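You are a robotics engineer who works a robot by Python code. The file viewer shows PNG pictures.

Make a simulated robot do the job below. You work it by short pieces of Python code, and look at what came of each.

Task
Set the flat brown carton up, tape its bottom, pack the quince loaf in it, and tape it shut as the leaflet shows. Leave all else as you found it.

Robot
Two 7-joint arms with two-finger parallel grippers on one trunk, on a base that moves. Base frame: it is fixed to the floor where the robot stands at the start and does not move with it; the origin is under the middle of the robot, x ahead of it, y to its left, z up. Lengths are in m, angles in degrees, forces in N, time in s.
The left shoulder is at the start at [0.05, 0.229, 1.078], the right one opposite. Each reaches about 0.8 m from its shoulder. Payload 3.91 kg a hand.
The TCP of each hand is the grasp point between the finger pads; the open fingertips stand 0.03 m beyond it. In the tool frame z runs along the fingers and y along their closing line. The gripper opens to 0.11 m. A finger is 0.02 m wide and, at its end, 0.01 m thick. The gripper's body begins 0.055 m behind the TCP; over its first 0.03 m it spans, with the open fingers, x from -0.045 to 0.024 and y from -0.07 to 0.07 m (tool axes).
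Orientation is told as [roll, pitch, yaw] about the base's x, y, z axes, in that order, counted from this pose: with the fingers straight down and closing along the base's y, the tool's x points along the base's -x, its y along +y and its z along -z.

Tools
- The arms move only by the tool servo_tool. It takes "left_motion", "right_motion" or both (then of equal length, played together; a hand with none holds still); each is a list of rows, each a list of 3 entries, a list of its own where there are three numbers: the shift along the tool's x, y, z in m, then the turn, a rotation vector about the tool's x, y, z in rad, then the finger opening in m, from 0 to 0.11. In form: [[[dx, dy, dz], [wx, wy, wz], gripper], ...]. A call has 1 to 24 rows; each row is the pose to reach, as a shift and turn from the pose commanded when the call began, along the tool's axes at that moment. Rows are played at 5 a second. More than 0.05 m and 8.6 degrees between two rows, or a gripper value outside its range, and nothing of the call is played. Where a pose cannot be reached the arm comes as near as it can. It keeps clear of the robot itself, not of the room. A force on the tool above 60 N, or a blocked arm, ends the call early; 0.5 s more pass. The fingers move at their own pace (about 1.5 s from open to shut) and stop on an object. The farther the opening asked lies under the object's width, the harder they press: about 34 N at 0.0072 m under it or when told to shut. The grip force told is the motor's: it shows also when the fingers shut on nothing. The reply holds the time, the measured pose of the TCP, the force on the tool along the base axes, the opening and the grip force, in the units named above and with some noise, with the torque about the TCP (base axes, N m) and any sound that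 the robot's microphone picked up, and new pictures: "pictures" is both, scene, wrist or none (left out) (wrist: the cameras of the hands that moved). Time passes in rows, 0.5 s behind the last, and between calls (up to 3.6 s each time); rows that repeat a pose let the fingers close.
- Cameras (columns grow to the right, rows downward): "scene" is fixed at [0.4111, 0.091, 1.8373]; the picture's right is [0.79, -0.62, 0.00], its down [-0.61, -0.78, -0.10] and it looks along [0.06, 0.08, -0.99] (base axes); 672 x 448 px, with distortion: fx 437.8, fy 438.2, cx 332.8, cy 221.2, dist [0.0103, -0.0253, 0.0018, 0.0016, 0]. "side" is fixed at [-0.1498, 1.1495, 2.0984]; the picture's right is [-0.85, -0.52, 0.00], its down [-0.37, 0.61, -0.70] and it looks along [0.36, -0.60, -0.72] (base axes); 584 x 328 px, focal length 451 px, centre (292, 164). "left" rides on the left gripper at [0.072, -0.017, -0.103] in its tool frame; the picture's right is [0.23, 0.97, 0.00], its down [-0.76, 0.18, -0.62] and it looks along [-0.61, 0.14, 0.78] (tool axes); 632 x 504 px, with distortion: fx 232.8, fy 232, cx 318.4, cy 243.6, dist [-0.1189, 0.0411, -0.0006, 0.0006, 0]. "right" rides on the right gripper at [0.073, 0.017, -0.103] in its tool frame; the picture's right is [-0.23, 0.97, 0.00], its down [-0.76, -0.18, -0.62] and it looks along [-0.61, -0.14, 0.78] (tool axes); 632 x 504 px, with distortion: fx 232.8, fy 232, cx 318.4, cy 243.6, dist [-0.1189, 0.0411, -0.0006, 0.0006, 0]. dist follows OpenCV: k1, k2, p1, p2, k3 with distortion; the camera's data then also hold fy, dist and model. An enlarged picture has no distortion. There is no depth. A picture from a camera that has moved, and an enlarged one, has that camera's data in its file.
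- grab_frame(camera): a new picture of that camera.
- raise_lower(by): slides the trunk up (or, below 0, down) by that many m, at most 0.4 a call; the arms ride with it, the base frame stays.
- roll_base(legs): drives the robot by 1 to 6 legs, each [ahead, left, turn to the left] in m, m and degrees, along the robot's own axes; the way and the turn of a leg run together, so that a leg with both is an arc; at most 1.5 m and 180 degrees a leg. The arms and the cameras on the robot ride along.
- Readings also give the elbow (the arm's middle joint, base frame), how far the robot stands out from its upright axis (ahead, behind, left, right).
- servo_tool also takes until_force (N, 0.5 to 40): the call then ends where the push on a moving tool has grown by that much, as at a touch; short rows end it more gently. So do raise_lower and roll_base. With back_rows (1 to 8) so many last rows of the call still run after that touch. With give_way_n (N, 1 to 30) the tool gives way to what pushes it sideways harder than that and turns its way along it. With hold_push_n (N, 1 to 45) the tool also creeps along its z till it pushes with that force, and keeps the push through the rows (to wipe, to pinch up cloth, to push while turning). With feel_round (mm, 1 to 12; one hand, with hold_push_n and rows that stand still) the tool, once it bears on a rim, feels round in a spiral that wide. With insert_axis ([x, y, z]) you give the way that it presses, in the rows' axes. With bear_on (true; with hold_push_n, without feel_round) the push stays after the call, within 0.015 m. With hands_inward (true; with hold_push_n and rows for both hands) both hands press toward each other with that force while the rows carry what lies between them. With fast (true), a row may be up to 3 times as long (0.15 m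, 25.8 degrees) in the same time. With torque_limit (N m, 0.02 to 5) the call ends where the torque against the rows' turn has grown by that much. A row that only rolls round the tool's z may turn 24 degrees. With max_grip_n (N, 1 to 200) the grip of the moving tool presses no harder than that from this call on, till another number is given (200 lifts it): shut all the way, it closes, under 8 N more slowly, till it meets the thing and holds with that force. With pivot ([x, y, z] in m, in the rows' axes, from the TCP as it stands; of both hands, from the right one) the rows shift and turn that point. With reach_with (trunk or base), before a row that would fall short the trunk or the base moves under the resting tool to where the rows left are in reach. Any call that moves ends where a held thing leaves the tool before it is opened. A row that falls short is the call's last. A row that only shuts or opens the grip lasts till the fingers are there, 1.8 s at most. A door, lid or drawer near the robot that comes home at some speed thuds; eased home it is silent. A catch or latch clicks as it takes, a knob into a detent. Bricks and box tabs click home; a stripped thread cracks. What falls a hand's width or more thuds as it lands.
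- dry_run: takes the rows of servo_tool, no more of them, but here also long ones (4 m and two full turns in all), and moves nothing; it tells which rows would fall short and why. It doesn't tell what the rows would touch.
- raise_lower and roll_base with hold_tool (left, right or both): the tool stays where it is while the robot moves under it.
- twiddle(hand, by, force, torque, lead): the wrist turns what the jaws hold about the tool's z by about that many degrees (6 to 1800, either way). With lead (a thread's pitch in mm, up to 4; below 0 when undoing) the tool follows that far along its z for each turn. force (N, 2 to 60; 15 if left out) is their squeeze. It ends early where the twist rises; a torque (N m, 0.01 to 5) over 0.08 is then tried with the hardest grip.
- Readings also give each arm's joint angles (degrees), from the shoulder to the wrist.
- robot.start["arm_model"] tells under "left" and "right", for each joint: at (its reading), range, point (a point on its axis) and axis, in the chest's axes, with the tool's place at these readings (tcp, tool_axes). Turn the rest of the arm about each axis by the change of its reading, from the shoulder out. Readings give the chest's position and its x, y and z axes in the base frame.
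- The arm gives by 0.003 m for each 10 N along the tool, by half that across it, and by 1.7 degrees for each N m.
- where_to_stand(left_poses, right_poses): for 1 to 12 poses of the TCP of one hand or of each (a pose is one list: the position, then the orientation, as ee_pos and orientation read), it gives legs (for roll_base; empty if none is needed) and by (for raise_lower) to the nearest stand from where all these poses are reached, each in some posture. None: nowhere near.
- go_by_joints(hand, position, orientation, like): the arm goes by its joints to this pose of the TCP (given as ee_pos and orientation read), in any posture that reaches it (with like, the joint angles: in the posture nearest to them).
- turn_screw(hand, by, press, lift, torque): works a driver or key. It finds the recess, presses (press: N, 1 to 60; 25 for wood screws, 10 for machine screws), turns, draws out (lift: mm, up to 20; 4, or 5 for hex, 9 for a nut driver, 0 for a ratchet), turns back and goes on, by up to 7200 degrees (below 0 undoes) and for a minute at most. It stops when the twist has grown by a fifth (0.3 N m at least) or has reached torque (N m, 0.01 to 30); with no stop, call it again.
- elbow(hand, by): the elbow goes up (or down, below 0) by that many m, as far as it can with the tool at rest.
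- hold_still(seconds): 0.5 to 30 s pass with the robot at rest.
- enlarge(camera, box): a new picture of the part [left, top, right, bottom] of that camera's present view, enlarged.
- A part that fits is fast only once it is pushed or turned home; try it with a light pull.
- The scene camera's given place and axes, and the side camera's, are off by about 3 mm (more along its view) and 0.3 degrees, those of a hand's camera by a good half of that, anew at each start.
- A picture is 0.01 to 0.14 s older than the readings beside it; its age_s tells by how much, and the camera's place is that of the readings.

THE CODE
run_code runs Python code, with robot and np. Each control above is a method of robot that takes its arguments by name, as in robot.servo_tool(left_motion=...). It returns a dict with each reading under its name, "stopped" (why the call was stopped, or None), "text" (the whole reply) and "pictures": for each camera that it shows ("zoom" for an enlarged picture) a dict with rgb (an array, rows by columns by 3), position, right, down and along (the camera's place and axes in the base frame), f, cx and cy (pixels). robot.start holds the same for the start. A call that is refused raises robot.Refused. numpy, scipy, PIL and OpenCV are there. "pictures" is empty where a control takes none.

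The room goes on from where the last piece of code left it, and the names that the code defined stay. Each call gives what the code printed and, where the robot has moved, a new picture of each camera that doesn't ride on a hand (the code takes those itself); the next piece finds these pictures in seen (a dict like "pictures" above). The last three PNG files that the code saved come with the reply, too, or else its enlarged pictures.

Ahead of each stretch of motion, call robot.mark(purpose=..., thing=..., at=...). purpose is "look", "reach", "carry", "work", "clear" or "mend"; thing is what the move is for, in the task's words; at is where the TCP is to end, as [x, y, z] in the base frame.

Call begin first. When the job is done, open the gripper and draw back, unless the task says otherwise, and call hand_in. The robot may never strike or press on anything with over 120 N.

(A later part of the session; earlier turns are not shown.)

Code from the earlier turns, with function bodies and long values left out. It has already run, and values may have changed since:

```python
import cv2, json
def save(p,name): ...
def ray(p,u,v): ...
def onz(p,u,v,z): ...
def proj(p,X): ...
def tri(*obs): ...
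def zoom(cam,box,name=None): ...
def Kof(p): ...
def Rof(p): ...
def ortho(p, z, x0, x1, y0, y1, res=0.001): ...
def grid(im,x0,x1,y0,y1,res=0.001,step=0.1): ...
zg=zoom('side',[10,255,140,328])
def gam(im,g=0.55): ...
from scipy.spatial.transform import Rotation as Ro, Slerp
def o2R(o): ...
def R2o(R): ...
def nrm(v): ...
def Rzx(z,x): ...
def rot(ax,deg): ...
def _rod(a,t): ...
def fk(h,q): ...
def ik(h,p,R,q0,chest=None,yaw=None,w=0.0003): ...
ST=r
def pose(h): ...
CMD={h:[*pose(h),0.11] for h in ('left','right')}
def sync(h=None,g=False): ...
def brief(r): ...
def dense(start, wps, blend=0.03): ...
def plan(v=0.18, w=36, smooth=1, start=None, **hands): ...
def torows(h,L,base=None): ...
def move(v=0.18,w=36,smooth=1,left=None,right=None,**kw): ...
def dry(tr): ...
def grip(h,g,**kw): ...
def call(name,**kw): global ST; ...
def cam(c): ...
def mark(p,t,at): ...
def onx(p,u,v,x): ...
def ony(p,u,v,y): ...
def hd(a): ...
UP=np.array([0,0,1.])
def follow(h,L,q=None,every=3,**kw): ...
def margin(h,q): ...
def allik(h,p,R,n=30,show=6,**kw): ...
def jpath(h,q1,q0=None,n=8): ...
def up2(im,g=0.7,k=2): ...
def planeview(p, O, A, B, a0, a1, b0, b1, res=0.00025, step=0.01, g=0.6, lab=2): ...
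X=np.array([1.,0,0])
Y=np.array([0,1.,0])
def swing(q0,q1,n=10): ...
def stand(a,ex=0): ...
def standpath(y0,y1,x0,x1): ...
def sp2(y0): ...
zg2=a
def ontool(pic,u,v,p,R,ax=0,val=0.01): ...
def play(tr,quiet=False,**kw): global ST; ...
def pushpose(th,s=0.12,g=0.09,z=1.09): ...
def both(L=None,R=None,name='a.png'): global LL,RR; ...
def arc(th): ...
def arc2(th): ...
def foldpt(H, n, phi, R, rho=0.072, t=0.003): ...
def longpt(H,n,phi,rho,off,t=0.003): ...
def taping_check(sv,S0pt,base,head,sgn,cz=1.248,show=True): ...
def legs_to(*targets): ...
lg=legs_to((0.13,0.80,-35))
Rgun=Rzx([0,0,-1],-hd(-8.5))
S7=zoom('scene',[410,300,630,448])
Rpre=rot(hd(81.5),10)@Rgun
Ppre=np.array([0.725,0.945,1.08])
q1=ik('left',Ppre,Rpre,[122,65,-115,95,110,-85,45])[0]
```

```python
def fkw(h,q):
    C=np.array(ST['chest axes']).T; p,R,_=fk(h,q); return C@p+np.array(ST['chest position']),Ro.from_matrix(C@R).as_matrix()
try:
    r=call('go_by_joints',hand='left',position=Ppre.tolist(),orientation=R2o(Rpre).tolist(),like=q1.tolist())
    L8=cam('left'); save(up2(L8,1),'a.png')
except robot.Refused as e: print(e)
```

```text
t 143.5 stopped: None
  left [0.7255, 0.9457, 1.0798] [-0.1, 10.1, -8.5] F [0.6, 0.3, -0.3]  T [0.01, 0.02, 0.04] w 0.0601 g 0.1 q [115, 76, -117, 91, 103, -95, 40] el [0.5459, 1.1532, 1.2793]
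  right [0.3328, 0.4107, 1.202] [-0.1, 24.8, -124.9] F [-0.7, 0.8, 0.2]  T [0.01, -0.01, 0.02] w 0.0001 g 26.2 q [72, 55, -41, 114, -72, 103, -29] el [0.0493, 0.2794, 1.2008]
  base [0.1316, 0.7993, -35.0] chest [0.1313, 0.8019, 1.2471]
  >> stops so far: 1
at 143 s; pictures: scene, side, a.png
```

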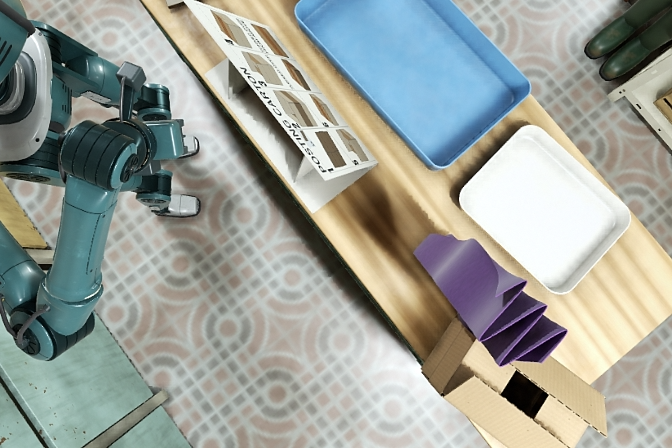

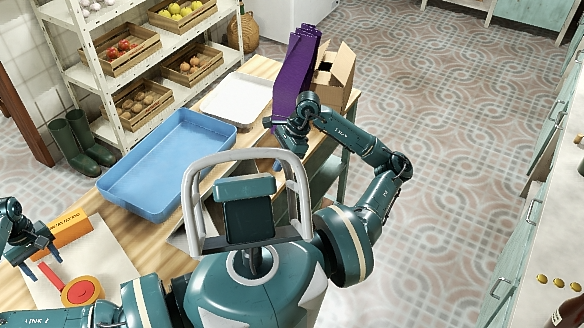

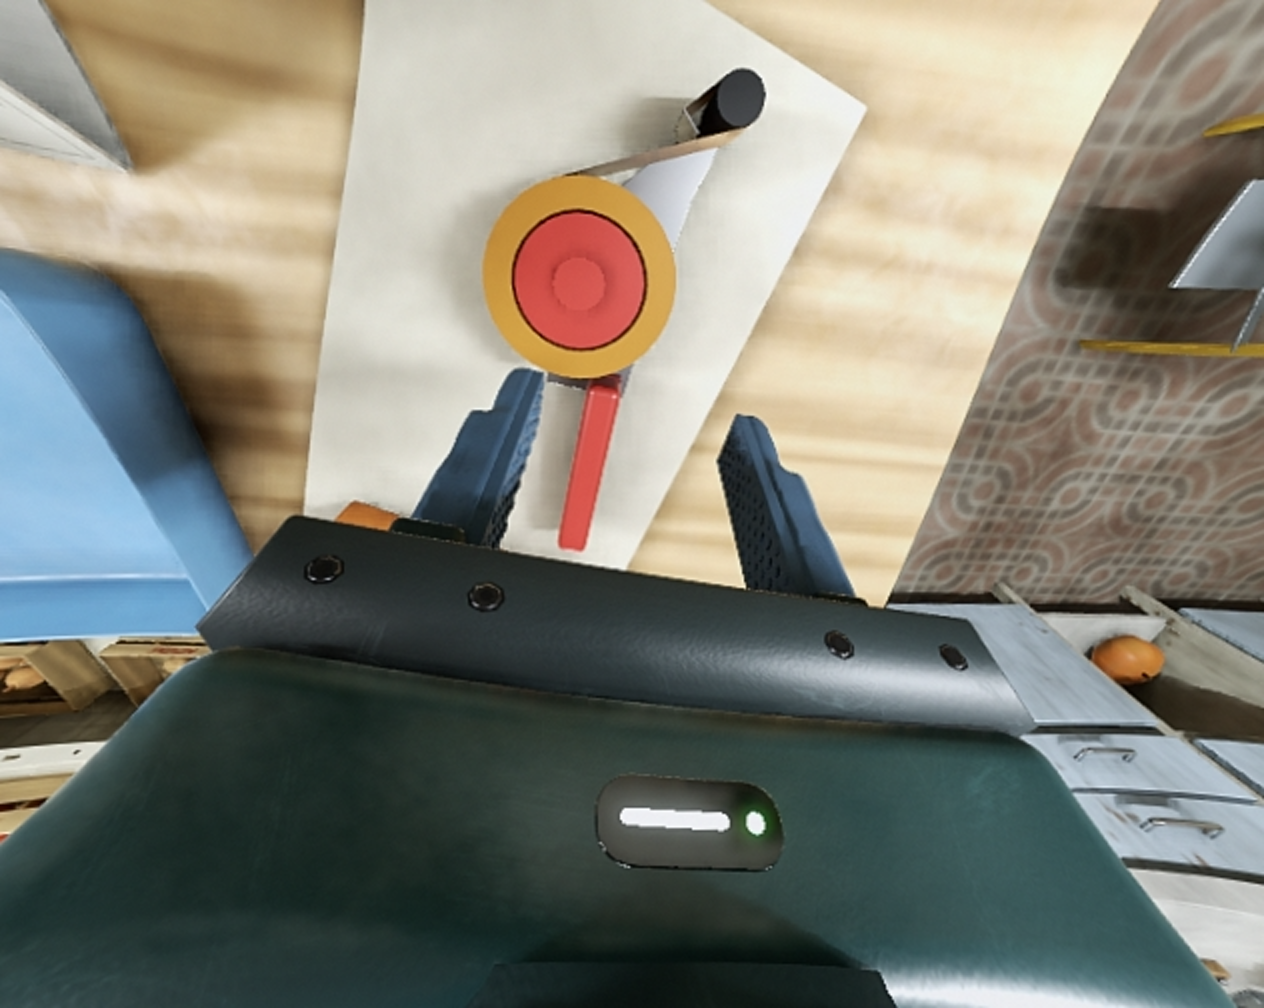

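```python
G1=zoom('left',[170,20,490,285]); G2=zoom('left',[310,15,415,99])
save(planeview(G1,[0,0,0.915],-Y,X,-1.05,-0.83,0.56,0.92,res=0.0003,step=0.01,g=1),'a.png')
save(up2(G2,0.8),'b.png')
print('roller',tri((L8,741/2,97/2),(zg2,612,274)))
print('blade',tri((L8,685/2,108/2),(zg2,571,277),(zg,707/2,598/2)))
print('hub',tri((L8,578/2,284/2),(zg,633/2,325/2)))
print('handle end',tri((L8,560/2,546/2),(zg2,193,445)))
```

```text
roller (array([0.5993, 0.9909, 0.9209]), [0.0, 0.0])
blade (array([0.6079, 0.9667, 0.9208]), [0.0029, 0.0008, 0.0028])
hub (array([0.693 , 0.9185, 0.93  ]), [0.0027, 0.0027])
handle end (array([0.8782, 0.9048, 0.912 ]), [0.0016, 0.0016])
at 143 s; pictures: a.png, b.png
```

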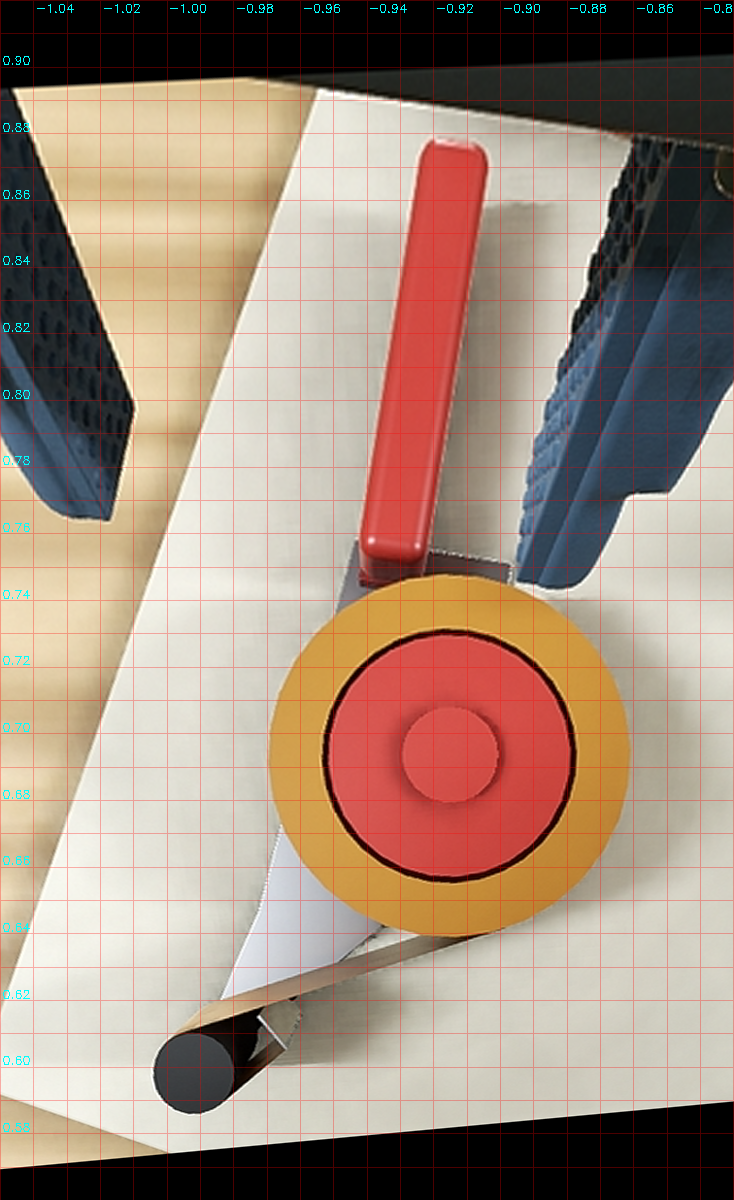

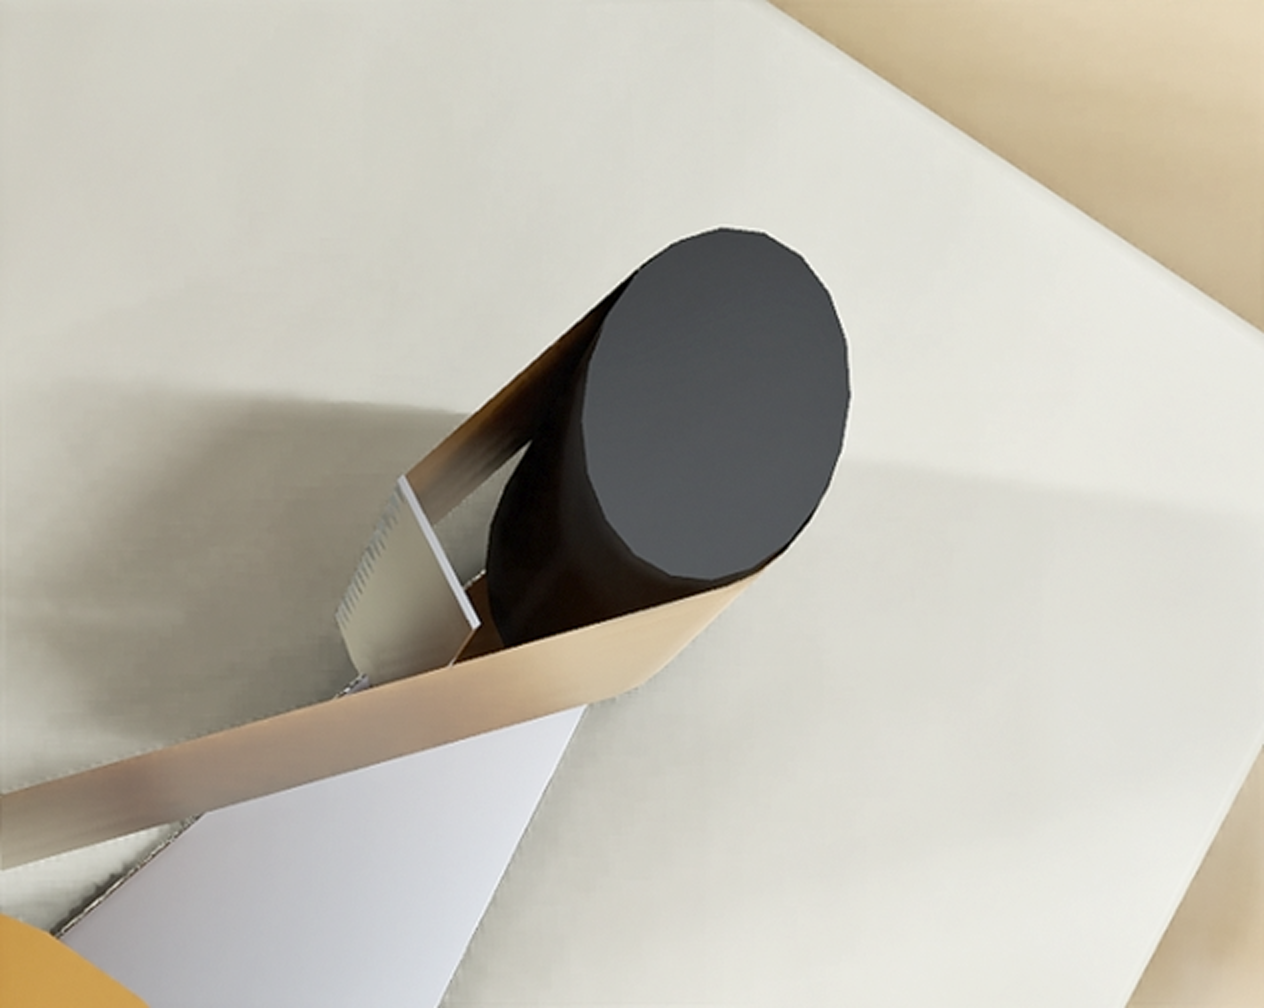

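```python
a0=hd(-8.9); b0=hd(-98.9); Rgun=Rzx([0,0,-1],-a0); Pgun=np.array([0.770,0.9298,0.901])
mark('reach','tape gun',Pgun)
tr=plan(v=0.12,left=[(Pgun+[0.002,0,0.075],Rgun,0.045),(Pgun+[0,0,0.05],Rgun,0.042,0.4)]); d=dry(tr)
if 'every row' in d['text']:
    r=play(tr); L9=cam('left'); save(up2(L9,1),'a.png')
    G3=zoom('left',[150,0,500,290]); save(planeview(G3,[0,0,0.912],-Y,X,-1.0,-0.86,0.68,0.9,res=0.0003,step=0.01,g=1),'b.png')
```

```text
8 rows; every row is in reach
t 145.5 stopped: None
  left [0.7693, 0.9299, 0.9521] [0.3, -0.3, -9.0] F [-0.2, 1.2, -0.2]  T [-0.02, 0.01, -0.01] w 0.0423 g 0.0 q [100, 69, -122, 84, 96, -67, 39] el [0.5699, 1.1243, 1.2572]
  right [0.3327, 0.4107, 1.2022] [-0.1, 24.8, -124.9] F [0.5, -0.4, 0.6]  T [-0.01, 0.03, 0.0] w 0.0001 g 26.4 q [72, 55, -41, 114, -72, 104, -28] el [0.0493, 0.2794, 1.2008]
  base [0.1316, 0.7993, -35.0] chest [0.1305, 0.801, 1.2456]
  >> left joints allow a turn about the tool's z of: [210.0, -130.0]
  >> stops so far: 1
at 145 s; pictures: scene, side, a.png, b.png
```

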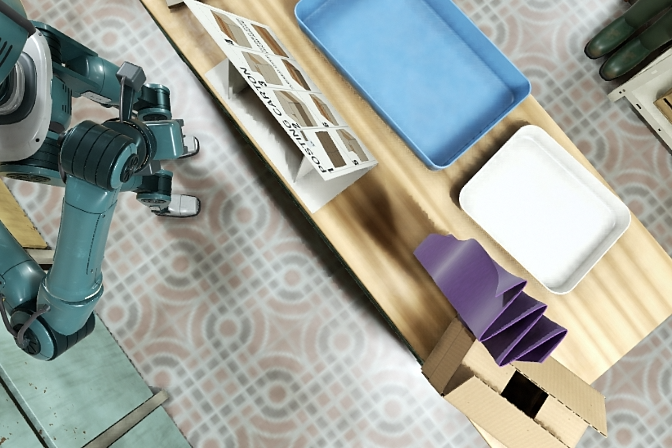

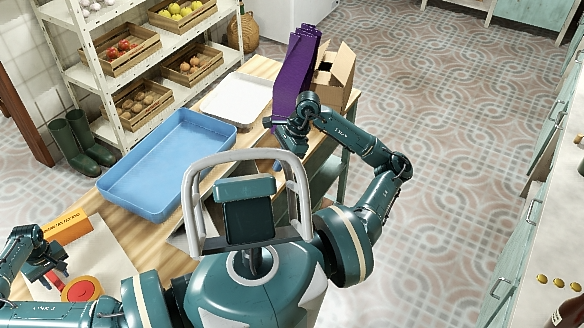

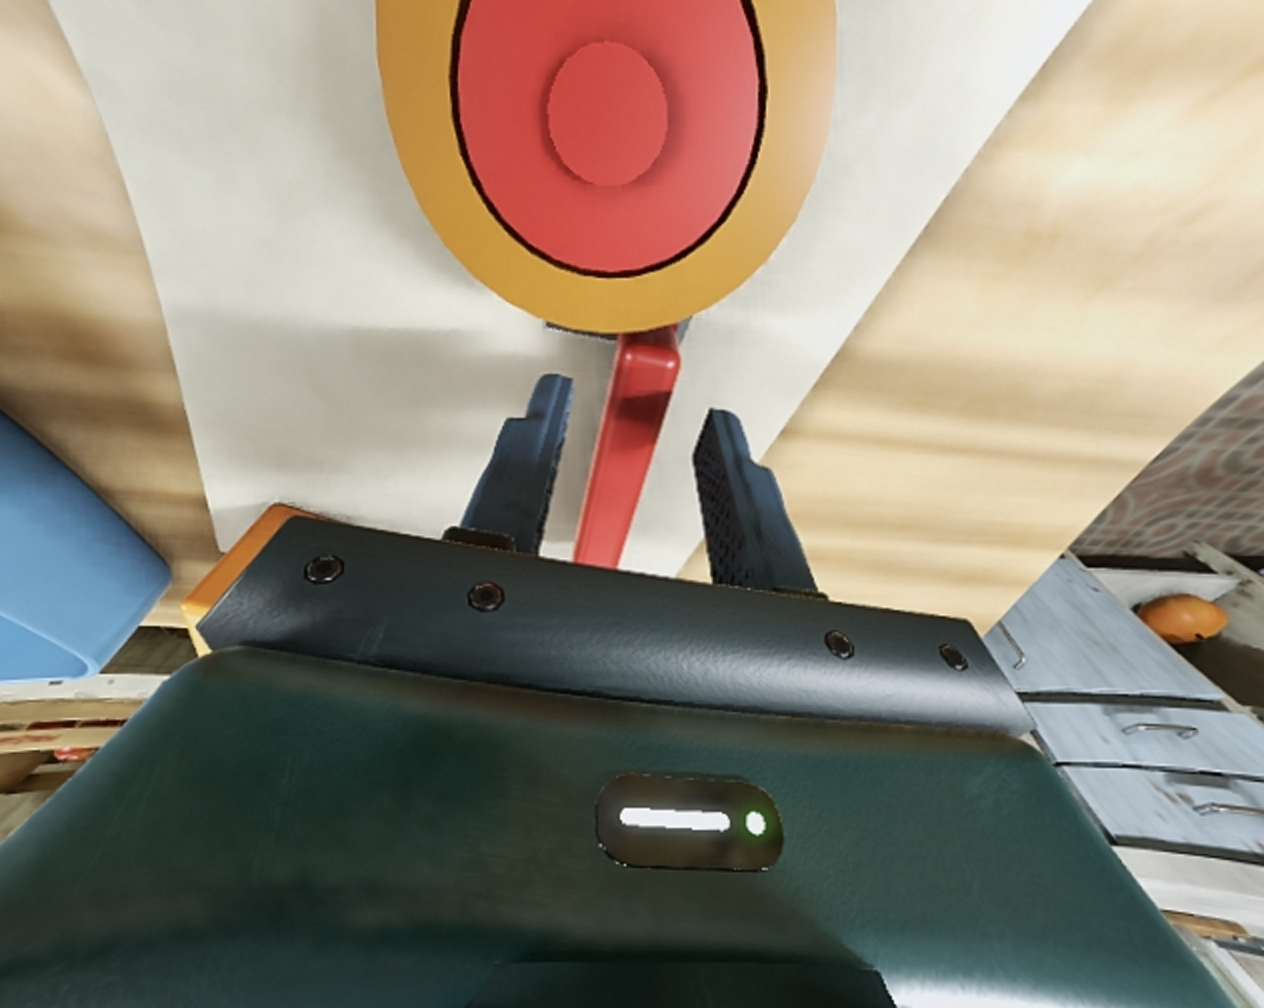

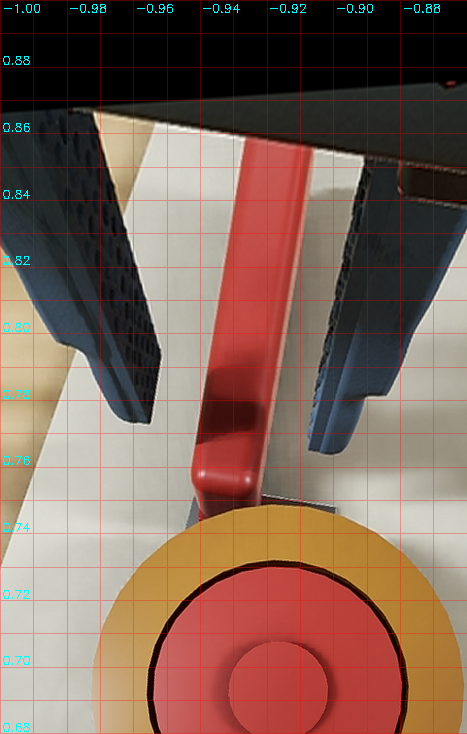

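```python
Pgun=np.array([0.770,0.930,0.900])
r=move(v=0.08,left=[(Pgun,Rgun,0.038)],quiet=True)
r=grip('left',0.0); LG0=cam('left')
mark('carry','tape gun',[0.58,-0.52,1.2])
r=move(v=0.06,left=[(Pgun+[0,0,0.04],Rgun,0),(None,None,0,0.6)]); LG1=cam('left')
save(np.hstack([LG0['rgb'],LG1['rgb']]),'a.png')
```

```text
t 147.7 stopped: None
  left [0.7705, 0.9295, 0.9006] [0.3, -0.2, -9.0] F [-0.1, 1.3, 1.4] [0.26, 0.2, 0.44] T [-0.04, -0.03, -0.03] w 0.0219 g 33.9 q [92, 66, -122, 80, 96, -60, 38] el [0.5785, 1.1045, 1.2376]
  right [0.3326, 0.4107, 1.202] [-0.1, 24.8, -124.9] F [0.1, 0.2, -0.4] [-0.3, 0.1, -0.03] T [-0.04, 0.03, -0.01] w 0.0001 g 26.3 q [72, 55, -41, 114, -72, 103, -28] el [0.0493, 0.2794, 1.2008]
  base [0.1316, 0.7993, -35.0] chest [0.1304, 0.801, 1.2457]
  >> left joints allow a turn about the tool's z of: [210.0, -130.0]
  >> stops so far: 1
t 149.6 stopped: None
  left [0.7712, 0.9293, 0.9399] [0.1, -0.2, -9.0] F [0.6, 0.7, -4.4] [0.17, 0.22, -4.18] T [0.07, -0.26, 0.04] w 0.022 g 34.0 q [96, 69, -120, 83, 95, -66, 39] el [0.5668, 1.1182, 1.2482]
  right [0.3331, 0.4108, 1.202] [-0.1, 24.8, -124.9] F [-0.6, 0.1, -0.2] [-0.09, -0.08, 0.26] T [0.02, 0.0, 0.01] w 0.0001 g 26.4 q [72, 55, -41, 114, -72, 103, -28] el [0.0493, 0.2794, 1.2008]
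  base [0.1316, 0.7993, -35.0] chest [0.1309, 0.801, 1.2456]
  >> left joints allow a turn about the tool's z of: [210.0, -130.0]
  >> stops so far: 1
at 150 s; pictures: scene, side, a.png
```

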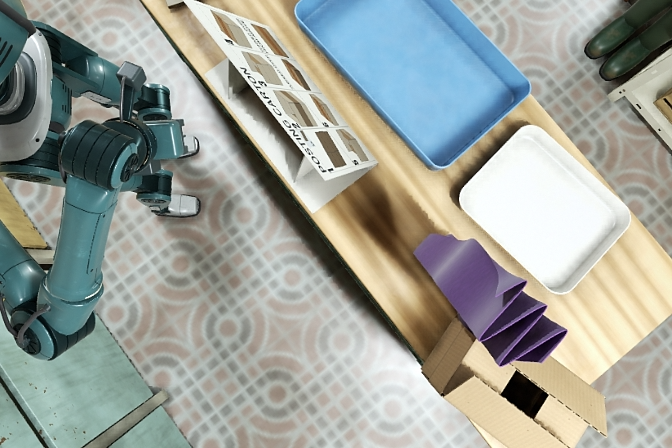

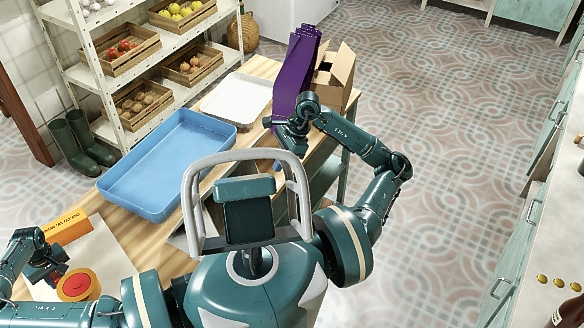

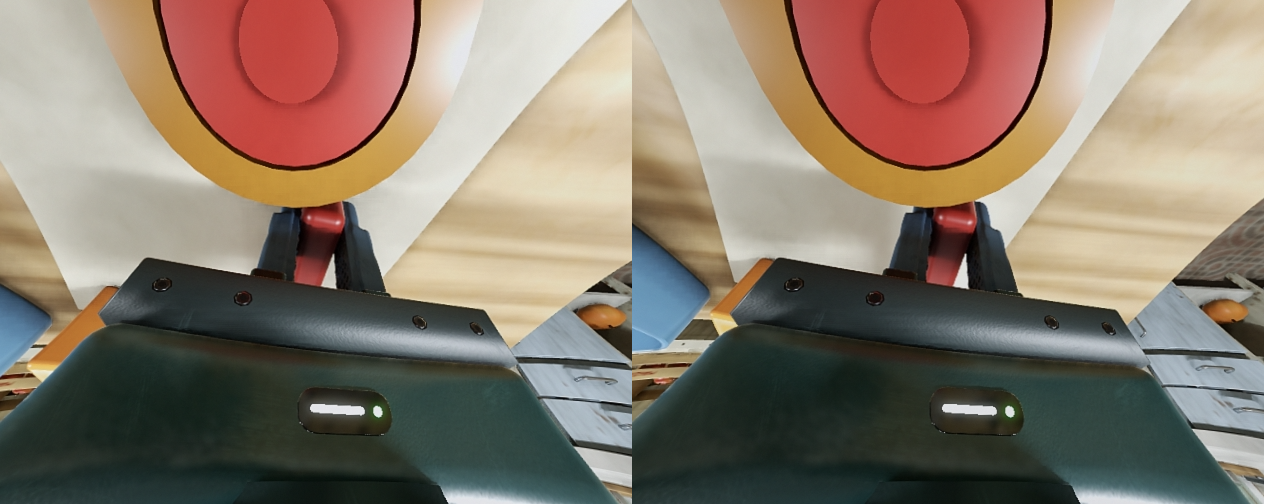

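```python
ROL=Rgun.T@(np.array([0.5992,0.991,0.894])-np.array([0.7705,0.9295,0.9006])); print('roller in tool',ROL)
class Box: pass
B=Box()
def setbox(c,head,top,half=0.122):
    B.s=hd(head); B.n=hd(head+90); B.c=np.array([c[0],c[1],0.]); B.O=B.c-half*B.s; B.top=top; B.L=2*half; B.head=head
def bp(s,n,z): return B.O+B.s*s+B.n*n+UP*z
def tob(p): d=np.array(p)-B.O; return np.array([d@B.s,d@B.n,d[2]])
def vb(v): v=np.array(v); return np.array([v@B.s,v@B.n,v[2]])
def gunpose(s,z,e,n=0):
    a=B.s*np.cos(np.radians(e))+UP*np.sin(np.radians(e)); R=Rzx(-B.n,-a)
    return (bp(s,n,z)-R@ROL,R,0.0)
def tiltR(d,t): return Rzx(d*np.sin(np.radians(t))-UP*np.cos(np.radians(t)),d)
setbox((0.5406,-0.2965),104.8,1.044)
STAND=(*bp(-0.30,0.23,0)[:2],74.8); print(STAND)
def tonow(p,R,stand):
    c=np.array(ST['chest position']); C=np.array(ST['chest axes']).T; Q=rot(UP,np.degrees(np.arctan2(C[1,0],C[0,0]))-stand[2])
    return Q@(p-[stand[0],stand[1],0])+[c[0],c[1],0],Q@R
RA=tiltR(hd(B.head+45),35)
pc,Rc=tonow(*gunpose(-0.025,1.145,85)[:2],STAND); ph,Rh=tonow(bp(0.15,-0.04,1.19),RA,STAND); print(pc,ph)
Rm=Rzx(hd(-25)*np.sin(np.radians(50))-UP*np.cos(np.radians(50)),-hd(-15))
pr,Rr=CMD['right'][:2]; sr=Slerp([0,1],Ro.from_matrix([Rr,Rh]))
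wl=[([0.765,0.93,1.0],Rgun,0),([0.71,0.86,1.19],Rm,0),([0.56,0.70,1.31],Rzx(hd(-60),-UP),0),(pc,Rc,0)]
wr=[(pr,Rr,0),(pr+[0,-0.08,0],sr(0.4).as_matrix(),0.05),(ph+[-0.05,-0.08,0],sr(0.8).as_matrix(),0.1),(ph,Rh,0.11)]
tr=plan(v=0.18,w=36,left=wl,right=wr); d=dry(tr); follow('left',tr['left']); follow('right',tr['right'],every=6)
```

```text
roller in tool [0.1788 0.0343 0.0066]
(np.float64(0.4260287304698779), np.float64(-0.7632519943163137), 74.8)
[0.3675 0.5567 1.3261] [0.5564 0.4939 1.19  ]
25 rows; left hand would fall short: row 13, 14, 15, 16, 17, 18, 19, 20, 21, 22, 23, 24 (row 13: joint 4 at its end (1 is at the shoulder); short by 0.038 m and 9.0 degrees; another posture of the arm reaches the last pose; with reach_with the robot looks for a place from which the rows are in reach)
0 [0.769 0.93  0.957] [  98   70 -119   85   95  -69   39] 0.0 0.0 [0.566 1.125 1.254]
3 [0.751 0.913 1.047] [ 110   80 -114  103   85  -74   49] 0.0 0.0 [0.533 1.168 1.262]
6 [0.728 0.883 1.127] [ 116   88 -109  121   71  -72   62] 0.0 0.0 [0.504 1.197 1.253]
9 [0.698 0.848 1.199] [ 120   90 -104  135   58  -69   72] 0.0 0.0 [0.495 1.205 1.25 ]
12 [0.644 0.79  1.243] [ 122   88 -103  143   50  -59   74] 0.0055 1.1 [0.503 1.198 1.258]
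15 [0.59  0.732 1.286] [ 124   81 -104  143   42  -45   74] 0.0222 4.3 [0.525 1.175 1.28 ]
18 [0.522 0.672 1.313] [ 127   68 -106  143   29  -37   86] 0.0255 4.7 [0.553 1.128 1.322]
21 [0.438 0.609 1.32 ] [ 129   50 -106  143   18  -39  107] 0.0162 2.7 [0.571 1.046 1.377]
24 [0.368 0.557 1.326] [ 124   35 -100  141   10  -42  116] 0.0 0.0 [0.578 0.966 1.389]
0 [0.333 0.411 1.202] [ 72  55 -41 114 -72 104 -28] 0.0 0.0 [0.051 0.277 1.202]
6 [0.333 0.357 1.202] [ 70  59 -40 106 -72 103 -36] 0.0 0.0 [0.029 0.277 1.202]
12 [0.409 0.367 1.197] [ 73  48 -44  98 -80  98 -32] 0.0 0.0 [0.091 0.282 1.195]
18 [0.516 0.43  1.19 ] [ 77  30 -51  87 -90  91 -24] 0.0 0.0 [0.184 0.313 1.197]
24 [0.556 0.494 1.19 ] [ 78  21 -54  86 -95  87 -15] 0.0 0.0 [0.225 0.339 1.198]
at 150 s; pictures: scene, side
```

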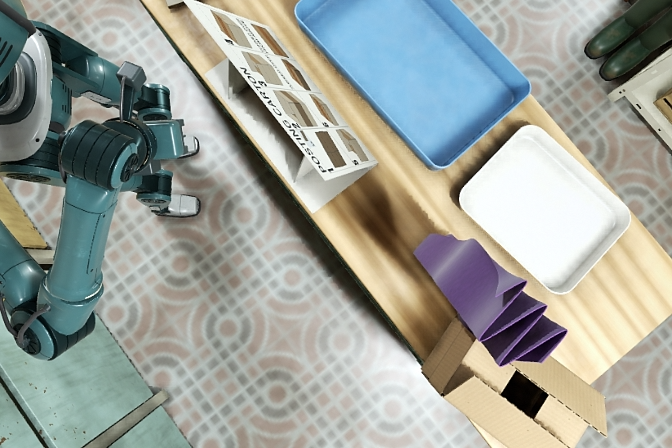

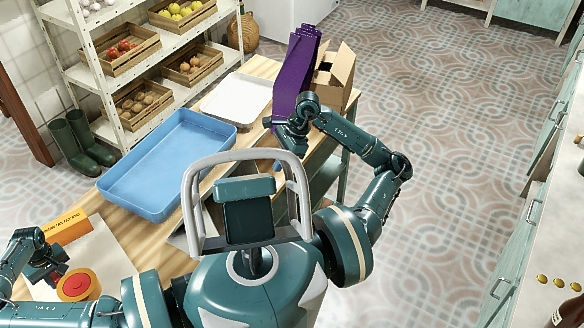

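```python
STAND=(*bp(-0.32,0.24,0)[:2],74.8); print(STAND)
pc,Rc=tonow(*gunpose(0.0,1.145,85)[:2],STAND); ph,Rh=tonow(bp(0.10,-0.17,1.19),RA,STAND); print(pc,ph)
Rm=Rzx(hd(-35)*np.sin(np.radians(48))-UP*np.cos(np.radians(48)),-hd(-25))
wl=[([0.77,0.92,1.0],Rgun,0),([0.76,0.77,1.19],Rm,0),([0.63,0.59,1.315],Rzx(hd(-65),-UP),0),(pc,Rc,0)]
wr=[(pr+(ph-pr)*t,sr(t).as_matrix(),0.11*t) for t in (0.15,0.5,0.8,1)]
tr=plan(v=0.18,w=36,left=wl,right=wr); d=dry(tr); follow('left',tr['left'])
if 'every row' in d['text']:
    r=play(tr); both()
```

```text
(np.float64(0.42146941174254915), np.float64(-0.7851429196677608), 74.8)
[0.4115 0.5429 1.3261] [0.5147 0.3569 1.19  ]
24 rows; every row is in reach
0 [0.77  0.927 0.957] [  98   70 -119   85   95  -69   39] 0.0 0.0 [0.568 1.122 1.254]
3 [0.767 0.882 1.048] [ 108   73 -115   97   89  -72   47] 0.0 0.0 [0.554 1.141 1.271]
6 [0.763 0.817 1.13 ] [ 114   74 -110  109   77  -65   57] 0.0 0.0 [0.549 1.146 1.281]
9 [0.747 0.752 1.203] [ 116   71 -106  117   62  -57   66] 0.0 0.0 [0.555 1.135 1.292]
12 [0.698 0.684 1.25 ] [ 114   68 -103  124   45  -48   75] 0.0 0.0 [0.566 1.117 1.297]
15 [0.649 0.616 1.297] [109  60 -97 125  24 -40  83] 0.0 0.0 [0.585 1.079 1.298]
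18 [0.567 0.576 1.318] [107  54 -93 129  18 -36  87] 0.0 0.0 [0.596 1.047 1.302]
21 [0.463 0.554 1.323] [107  46 -89 134  20 -35  91] 0.0 0.0 [0.603 1.006 1.311]
23 [0.412 0.543 1.326] [106  40 -87 135  19 -35  93] 0.0 0.0 [0.605 0.975 1.315]
t 154.9 stopped: None
  left [0.41, 0.542, 1.3262] [-89.9, -84.8, -5.1] F [0.7, -0.3, -3.6]  T [0.05, -0.08, -0.01] w 0.022 g 34.2 q [107, 40, -89, 135, 17, -35, 96] el [0.5998, 0.9734, 1.3203]
  right [0.5147, 0.3573, 1.1898] [0.0, 34.6, -139.9] F [-0.4, 0.0, 0.5]  T [0.06, 0.01, 0.03] w 0.1101 g 0.0 q [78, 33, -49, 77, -89, 92, -34] el [0.1707, 0.3049, 1.2024]
  base [0.1316, 0.7993, -35.0] chest [0.131, 0.8006, 1.2469]
  >> left joints allow a turn about the tool's z of: [360.0, -170.0]
  >> right joints allow a turn about the tool's z of: [200.0, -130.0]
  >> stops so far: 1
at 155 s; pictures: scene, side, a.png
```

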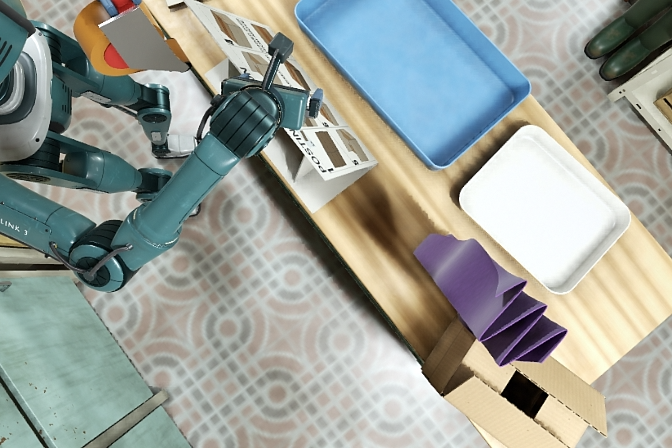

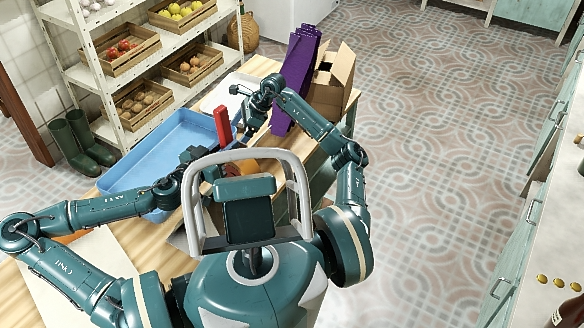

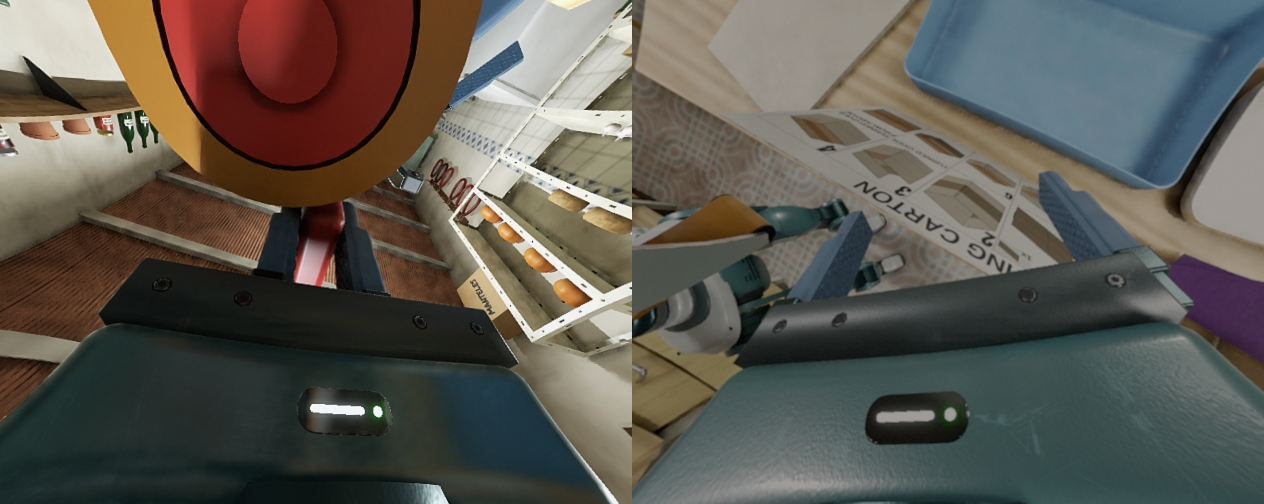

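```python
def draw(pic,P,col=(0,255,0),g=0.7,k=1,im=None,close=False):
    im=np.ascontiguousarray(gam(pic['rgb'],g)) if im is None else im
    uv=proj(pic,P); cv2.polylines(im,[np.round(uv*8).astype(np.int32)],close,col,1,cv2.LINE_AA,3); return im
def gunrings():
    p,R=pose('left'); t=np.linspace(0,2*np.pi,25)
    return [(ROL+np.stack([0.012*np.cos(t),0.012*np.sin(t),0*t+dz],1))@R.T+p for dz in (-0.025,0.025)]
def showgun(pic,g=0.7):
    im=None
    for ring in gunrings(): im=draw(pic,ring,g=g,im=im)
    return im
a=zoom('right',[90,190,200,278]); b=zoom('scene',[130,20,242,95])
save(showgun(a),'a.png'); save(showgun(b,1),'b.png')
lg=legs_to((0.10,-0.62,-20),STAND); print(lg)
mark('carry','tape gun',gunpose(-0.03,1.002,85)[0])
r=call('roll_base',legs=lg); both(name='c.png')
```

```text
[[0.6291253747001091, -1.277169935155819, 15.0], [0.23534842375698903, -0.33104675659584276, 94.8]]
t 170.4 stopped: None
  left [0.5789, -0.4389, 1.3243] [-89.0, -84.9, 103.1] F [0.6, -1.3, -3.9]  T [0.1, 0.07, -0.03] w 0.022 g 34.3 q [107, 40, -89, 135, 17, -35, 96] el [0.1068, -0.3954, 1.3213]
  right [0.7203, -0.281, 1.1897] [-0.2, 35.1, -31.1] F [0.4, -0.1, 1.2]  T [-0.03, -0.03, 0.02] w 0.1101 g 0.0 q [77, 33, -48, 78, -88, 92, -34] el [0.8826, -0.5933, 1.2019]
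  base [0.4274, -0.7899, 73.9] chest [0.4246, -0.7885, 1.2476]
  >> stops so far: 1
  >> cut short: leg 2
at 170 s; pictures: scene, side, a.png, b.png, c.png
```

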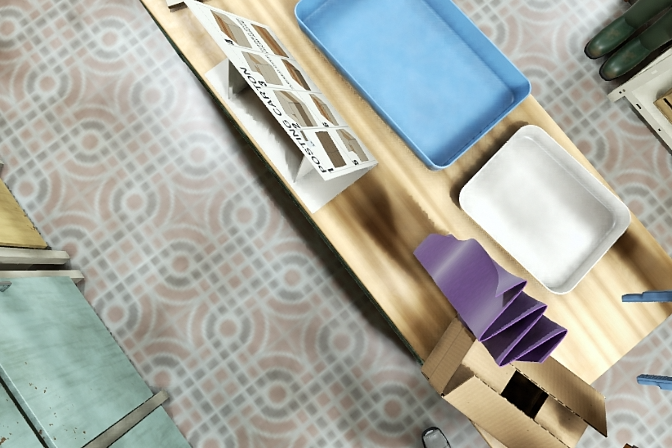

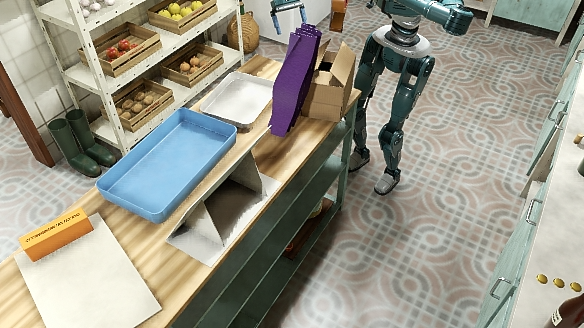

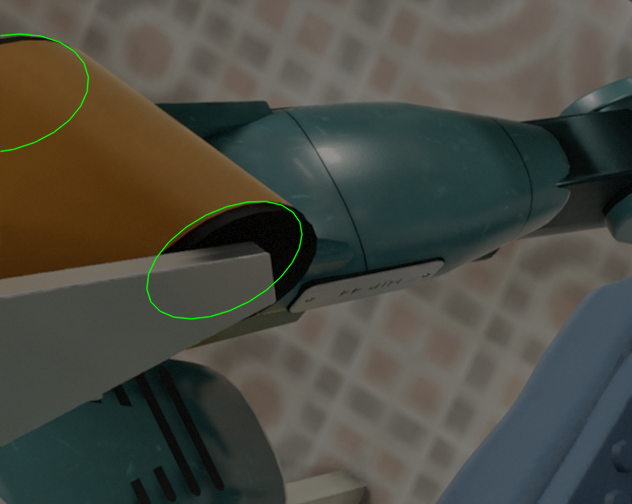

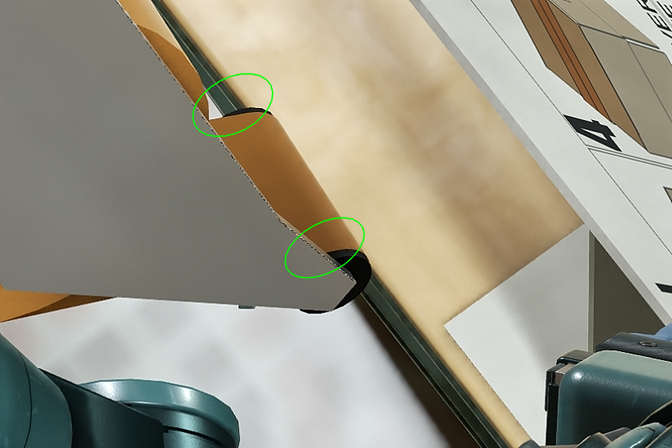

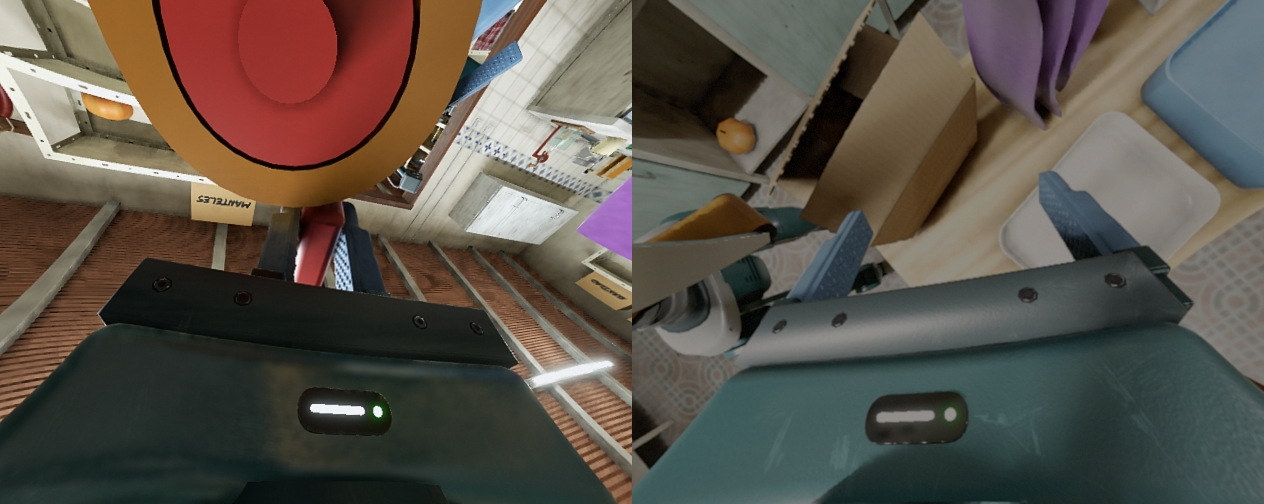

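```python
def tippose(s,n,z,R,g): return (bp(s,n,z)-0.03*R[:,2]+0.01*R[:,0],R,g)
def gstate():
    p,R=pose('left'); c=tob(p+R@ROL); a=vb(-R[:,0])
    F=np.array(ST.get('left_mean force') or ST['left_ft_force'])+[0,0,4.2]
    Fr=np.array(ST.get('right_mean force') or ST['right_ft_force'])
    print('roller s,n,z',c.round(4),'e',round(np.degrees(np.arctan2(a[2],a[0])),1),'F gun',vb(F).round(1),'Tz',round(np.array(ST['left_ft_torque'])@R[:,2],2),'w',ST['left_width'],'| holder F',vb(Fr).round(1))
print(tob(onz(RR,168,219,1.102)),tob(onz(RR,287,12,1.102)),tob(onz(RR,142,186,1.102)),tob(onz(RR,343,76,1.043)))
wl=[gunpose(-0.03,1.14,85),gunpose(-0.032,1.08,85),gunpose(-0.030,1.03,85),gunpose(-0.026,1.002,85)]
wr=[tippose(0.185,-0.01,1.135,RA,0.11),tippose(0.187,0,1.09,RA,0.11),(*tippose(0.187,0,1.066,RA,0.095),0.6),(*tippose(0.187,0,1.0425,RA,0.088),0.7)]
tr=plan(v=0.13,left=wl,right=wr); d=dry(tr); follow('left',tr['left'],every=5)
if 'every row' in d['text']:
    mark('work','long flaps, holding them shut',wr[-1][0])
    r=play(tr); gstate(); both()
    save(zoom('side',[290,10,390,110]),'b.png')
```

```text
[ 0.0036 -0.0261  1.102 ] [ 0.2415 -0.0263  1.102 ] [0.016  0.0217 1.102 ] [ 0.2459 -0.0854  1.043 ]
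17 rows; every row is in reach
0 [ 0.579 -0.441  1.324] [107  40 -89 135  17 -35  96] 0.0 0.0 [ 0.108 -0.397  1.321]
5 [ 0.578 -0.457  1.322] [107  38 -88 138  17 -40  97] 0.0 0.0 [ 0.115 -0.394  1.323]
10 [ 0.578 -0.464  1.244] [ 92  37 -92 141  -2 -45  98] 0.0 0.0 [ 0.124 -0.381  1.254]
15 [ 0.577 -0.46   1.187] [ 80  38 -96 139 -16 -42  98] 0.0 0.0 [ 0.119 -0.387  1.202]
16 [ 0.577 -0.459  1.183] [ 80  38 -96 139 -17 -42  98] 0.0 0.0 [ 0.118 -0.387  1.199]
t 174.2 stopped: None
  left [0.5763, -0.4588, 1.1826] [-90.1, -84.8, 104.7] F [0.0, 0.0, -5.3]  T [0.1, 0.1, 0.02] w 0.022 g 34.3 q [79, 38, -96, 139, -17, -42, 98] el [0.1174, -0.3892, 1.198]
  right [0.5305, -0.2391, 1.0778] [0.5, 36.0, -29.6] F [-2.4, 0.0, 8.3]  T [0.05, 0.16, 0.08] w 0.0876 g 1.9 q [70, 13, -62, 75, -102, 73, -23] el [0.7868, -0.5342, 1.1555]
  base [0.4276, -0.7899, 73.9] chest [0.4247, -0.789, 1.2478]
  >> left joints allow a turn about the tool's z of: [330.0, -180.0]
  >> right joints allow a turn about the tool's z of: [200.0, -150.0]
  >> stops so far: 1
roller s,n,z [-0.0261  0.0003  1.0015] e 84.8 F gun [ 0.   0.  -1.1] Tz 0.12 w 0.022 | holder F [0.6 2.3 8.3]
at 174 s; pictures: scene, side, a.png, b.png
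```

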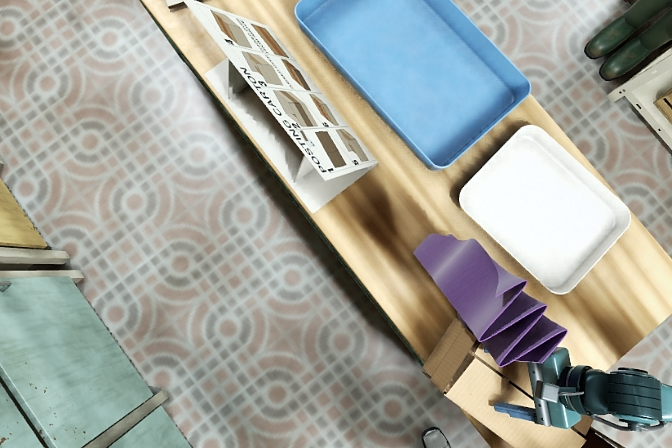

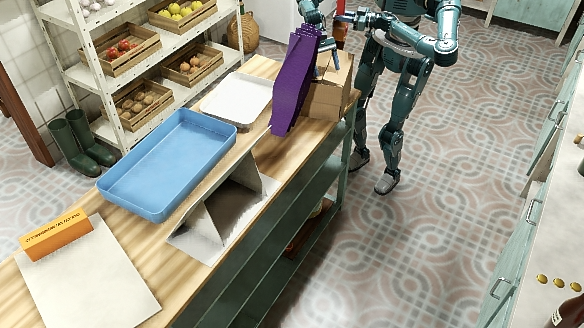

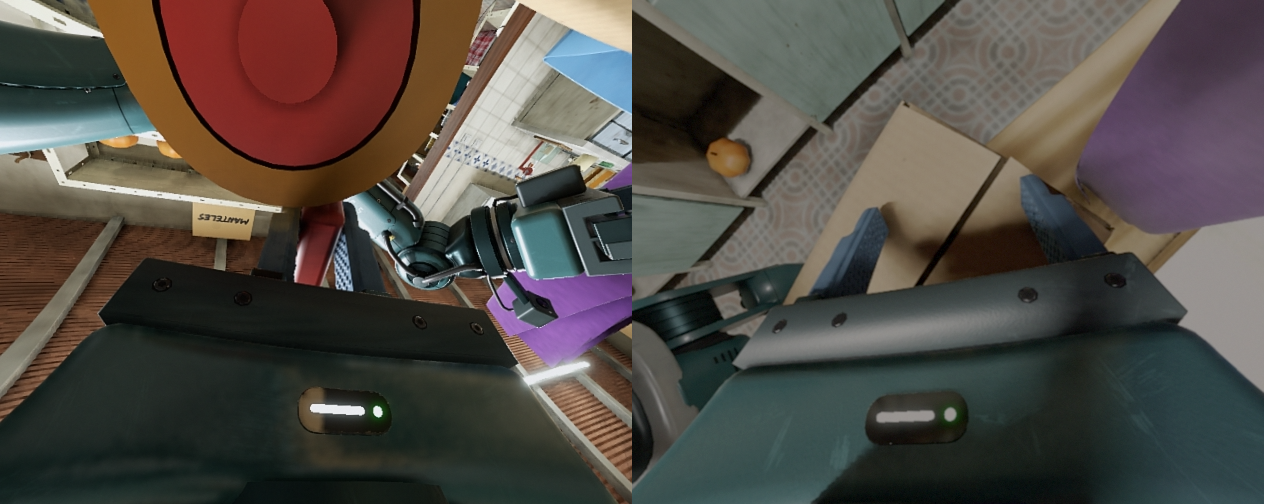

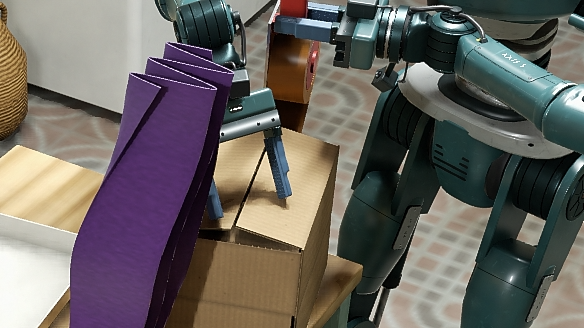

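```python
r=move(v=0.02,right=[tippose(0.187,0,1.0345,RA,0.088),(None,None,None,0.4)]); gstate(); both()
p,R=pose('right'); print('tip',tob(p+0.03*R[:,2]-0.01*R[:,0]))
def topview(pic,g=0.7,z=None,s0=-0.04,s1=0.28,res=0.0004): return planeview(pic,bp(0,0,z or B.top),B.s,B.n,s0,s1,-0.11,0.11,res=res,step=0.02,g=g)
zs_=zoom('scene',[410,300,630,448])
save(np.vstack([topview(RR),topview(zs_,1)]),'a.png'); save(zoom('side',[290,10,390,110]),'b.png')
```

```text
t 175.3 stopped: None
  left [0.5764, -0.4592, 1.183] [-90.4, -84.9, 105.0] F [-0.6, 0.2, -3.9] [-0.42, 0.36, -3.93] T [0.08, 0.06, 0.01] w 0.022 g 34.0 q [79, 38, -96, 139, -17, -42, 98] el [0.1174, -0.3892, 1.198]
  right [0.5313, -0.2392, 1.0716] [0.6, 35.8, -29.3] F [-0.5, 0.9, 10.1] [-0.51, 0.0, 9.9] T [0.01, 0.15, 0.18] w 0.087 g 0.0 q [70, 13, -62, 74, -102, 73, -24] el [0.7882, -0.5381, 1.1512]
  base [0.4276, -0.7899, 73.9] chest [0.4242, -0.7895, 1.2465]
  >> right joints allow a turn about the tool's z of: [200.0, -150.0]
  >> stops so far: 1
roller s,n,z [-0.0262  0.0002  1.0019] e 84.9 F gun [0.5 0.3 0.3] Tz 0.09 w 0.022 | holder F [0.1 0.5 9.9]
tip [0.1866 0.0009 1.0414]
at 175 s; pictures: scene, side, a.png, b.png
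```

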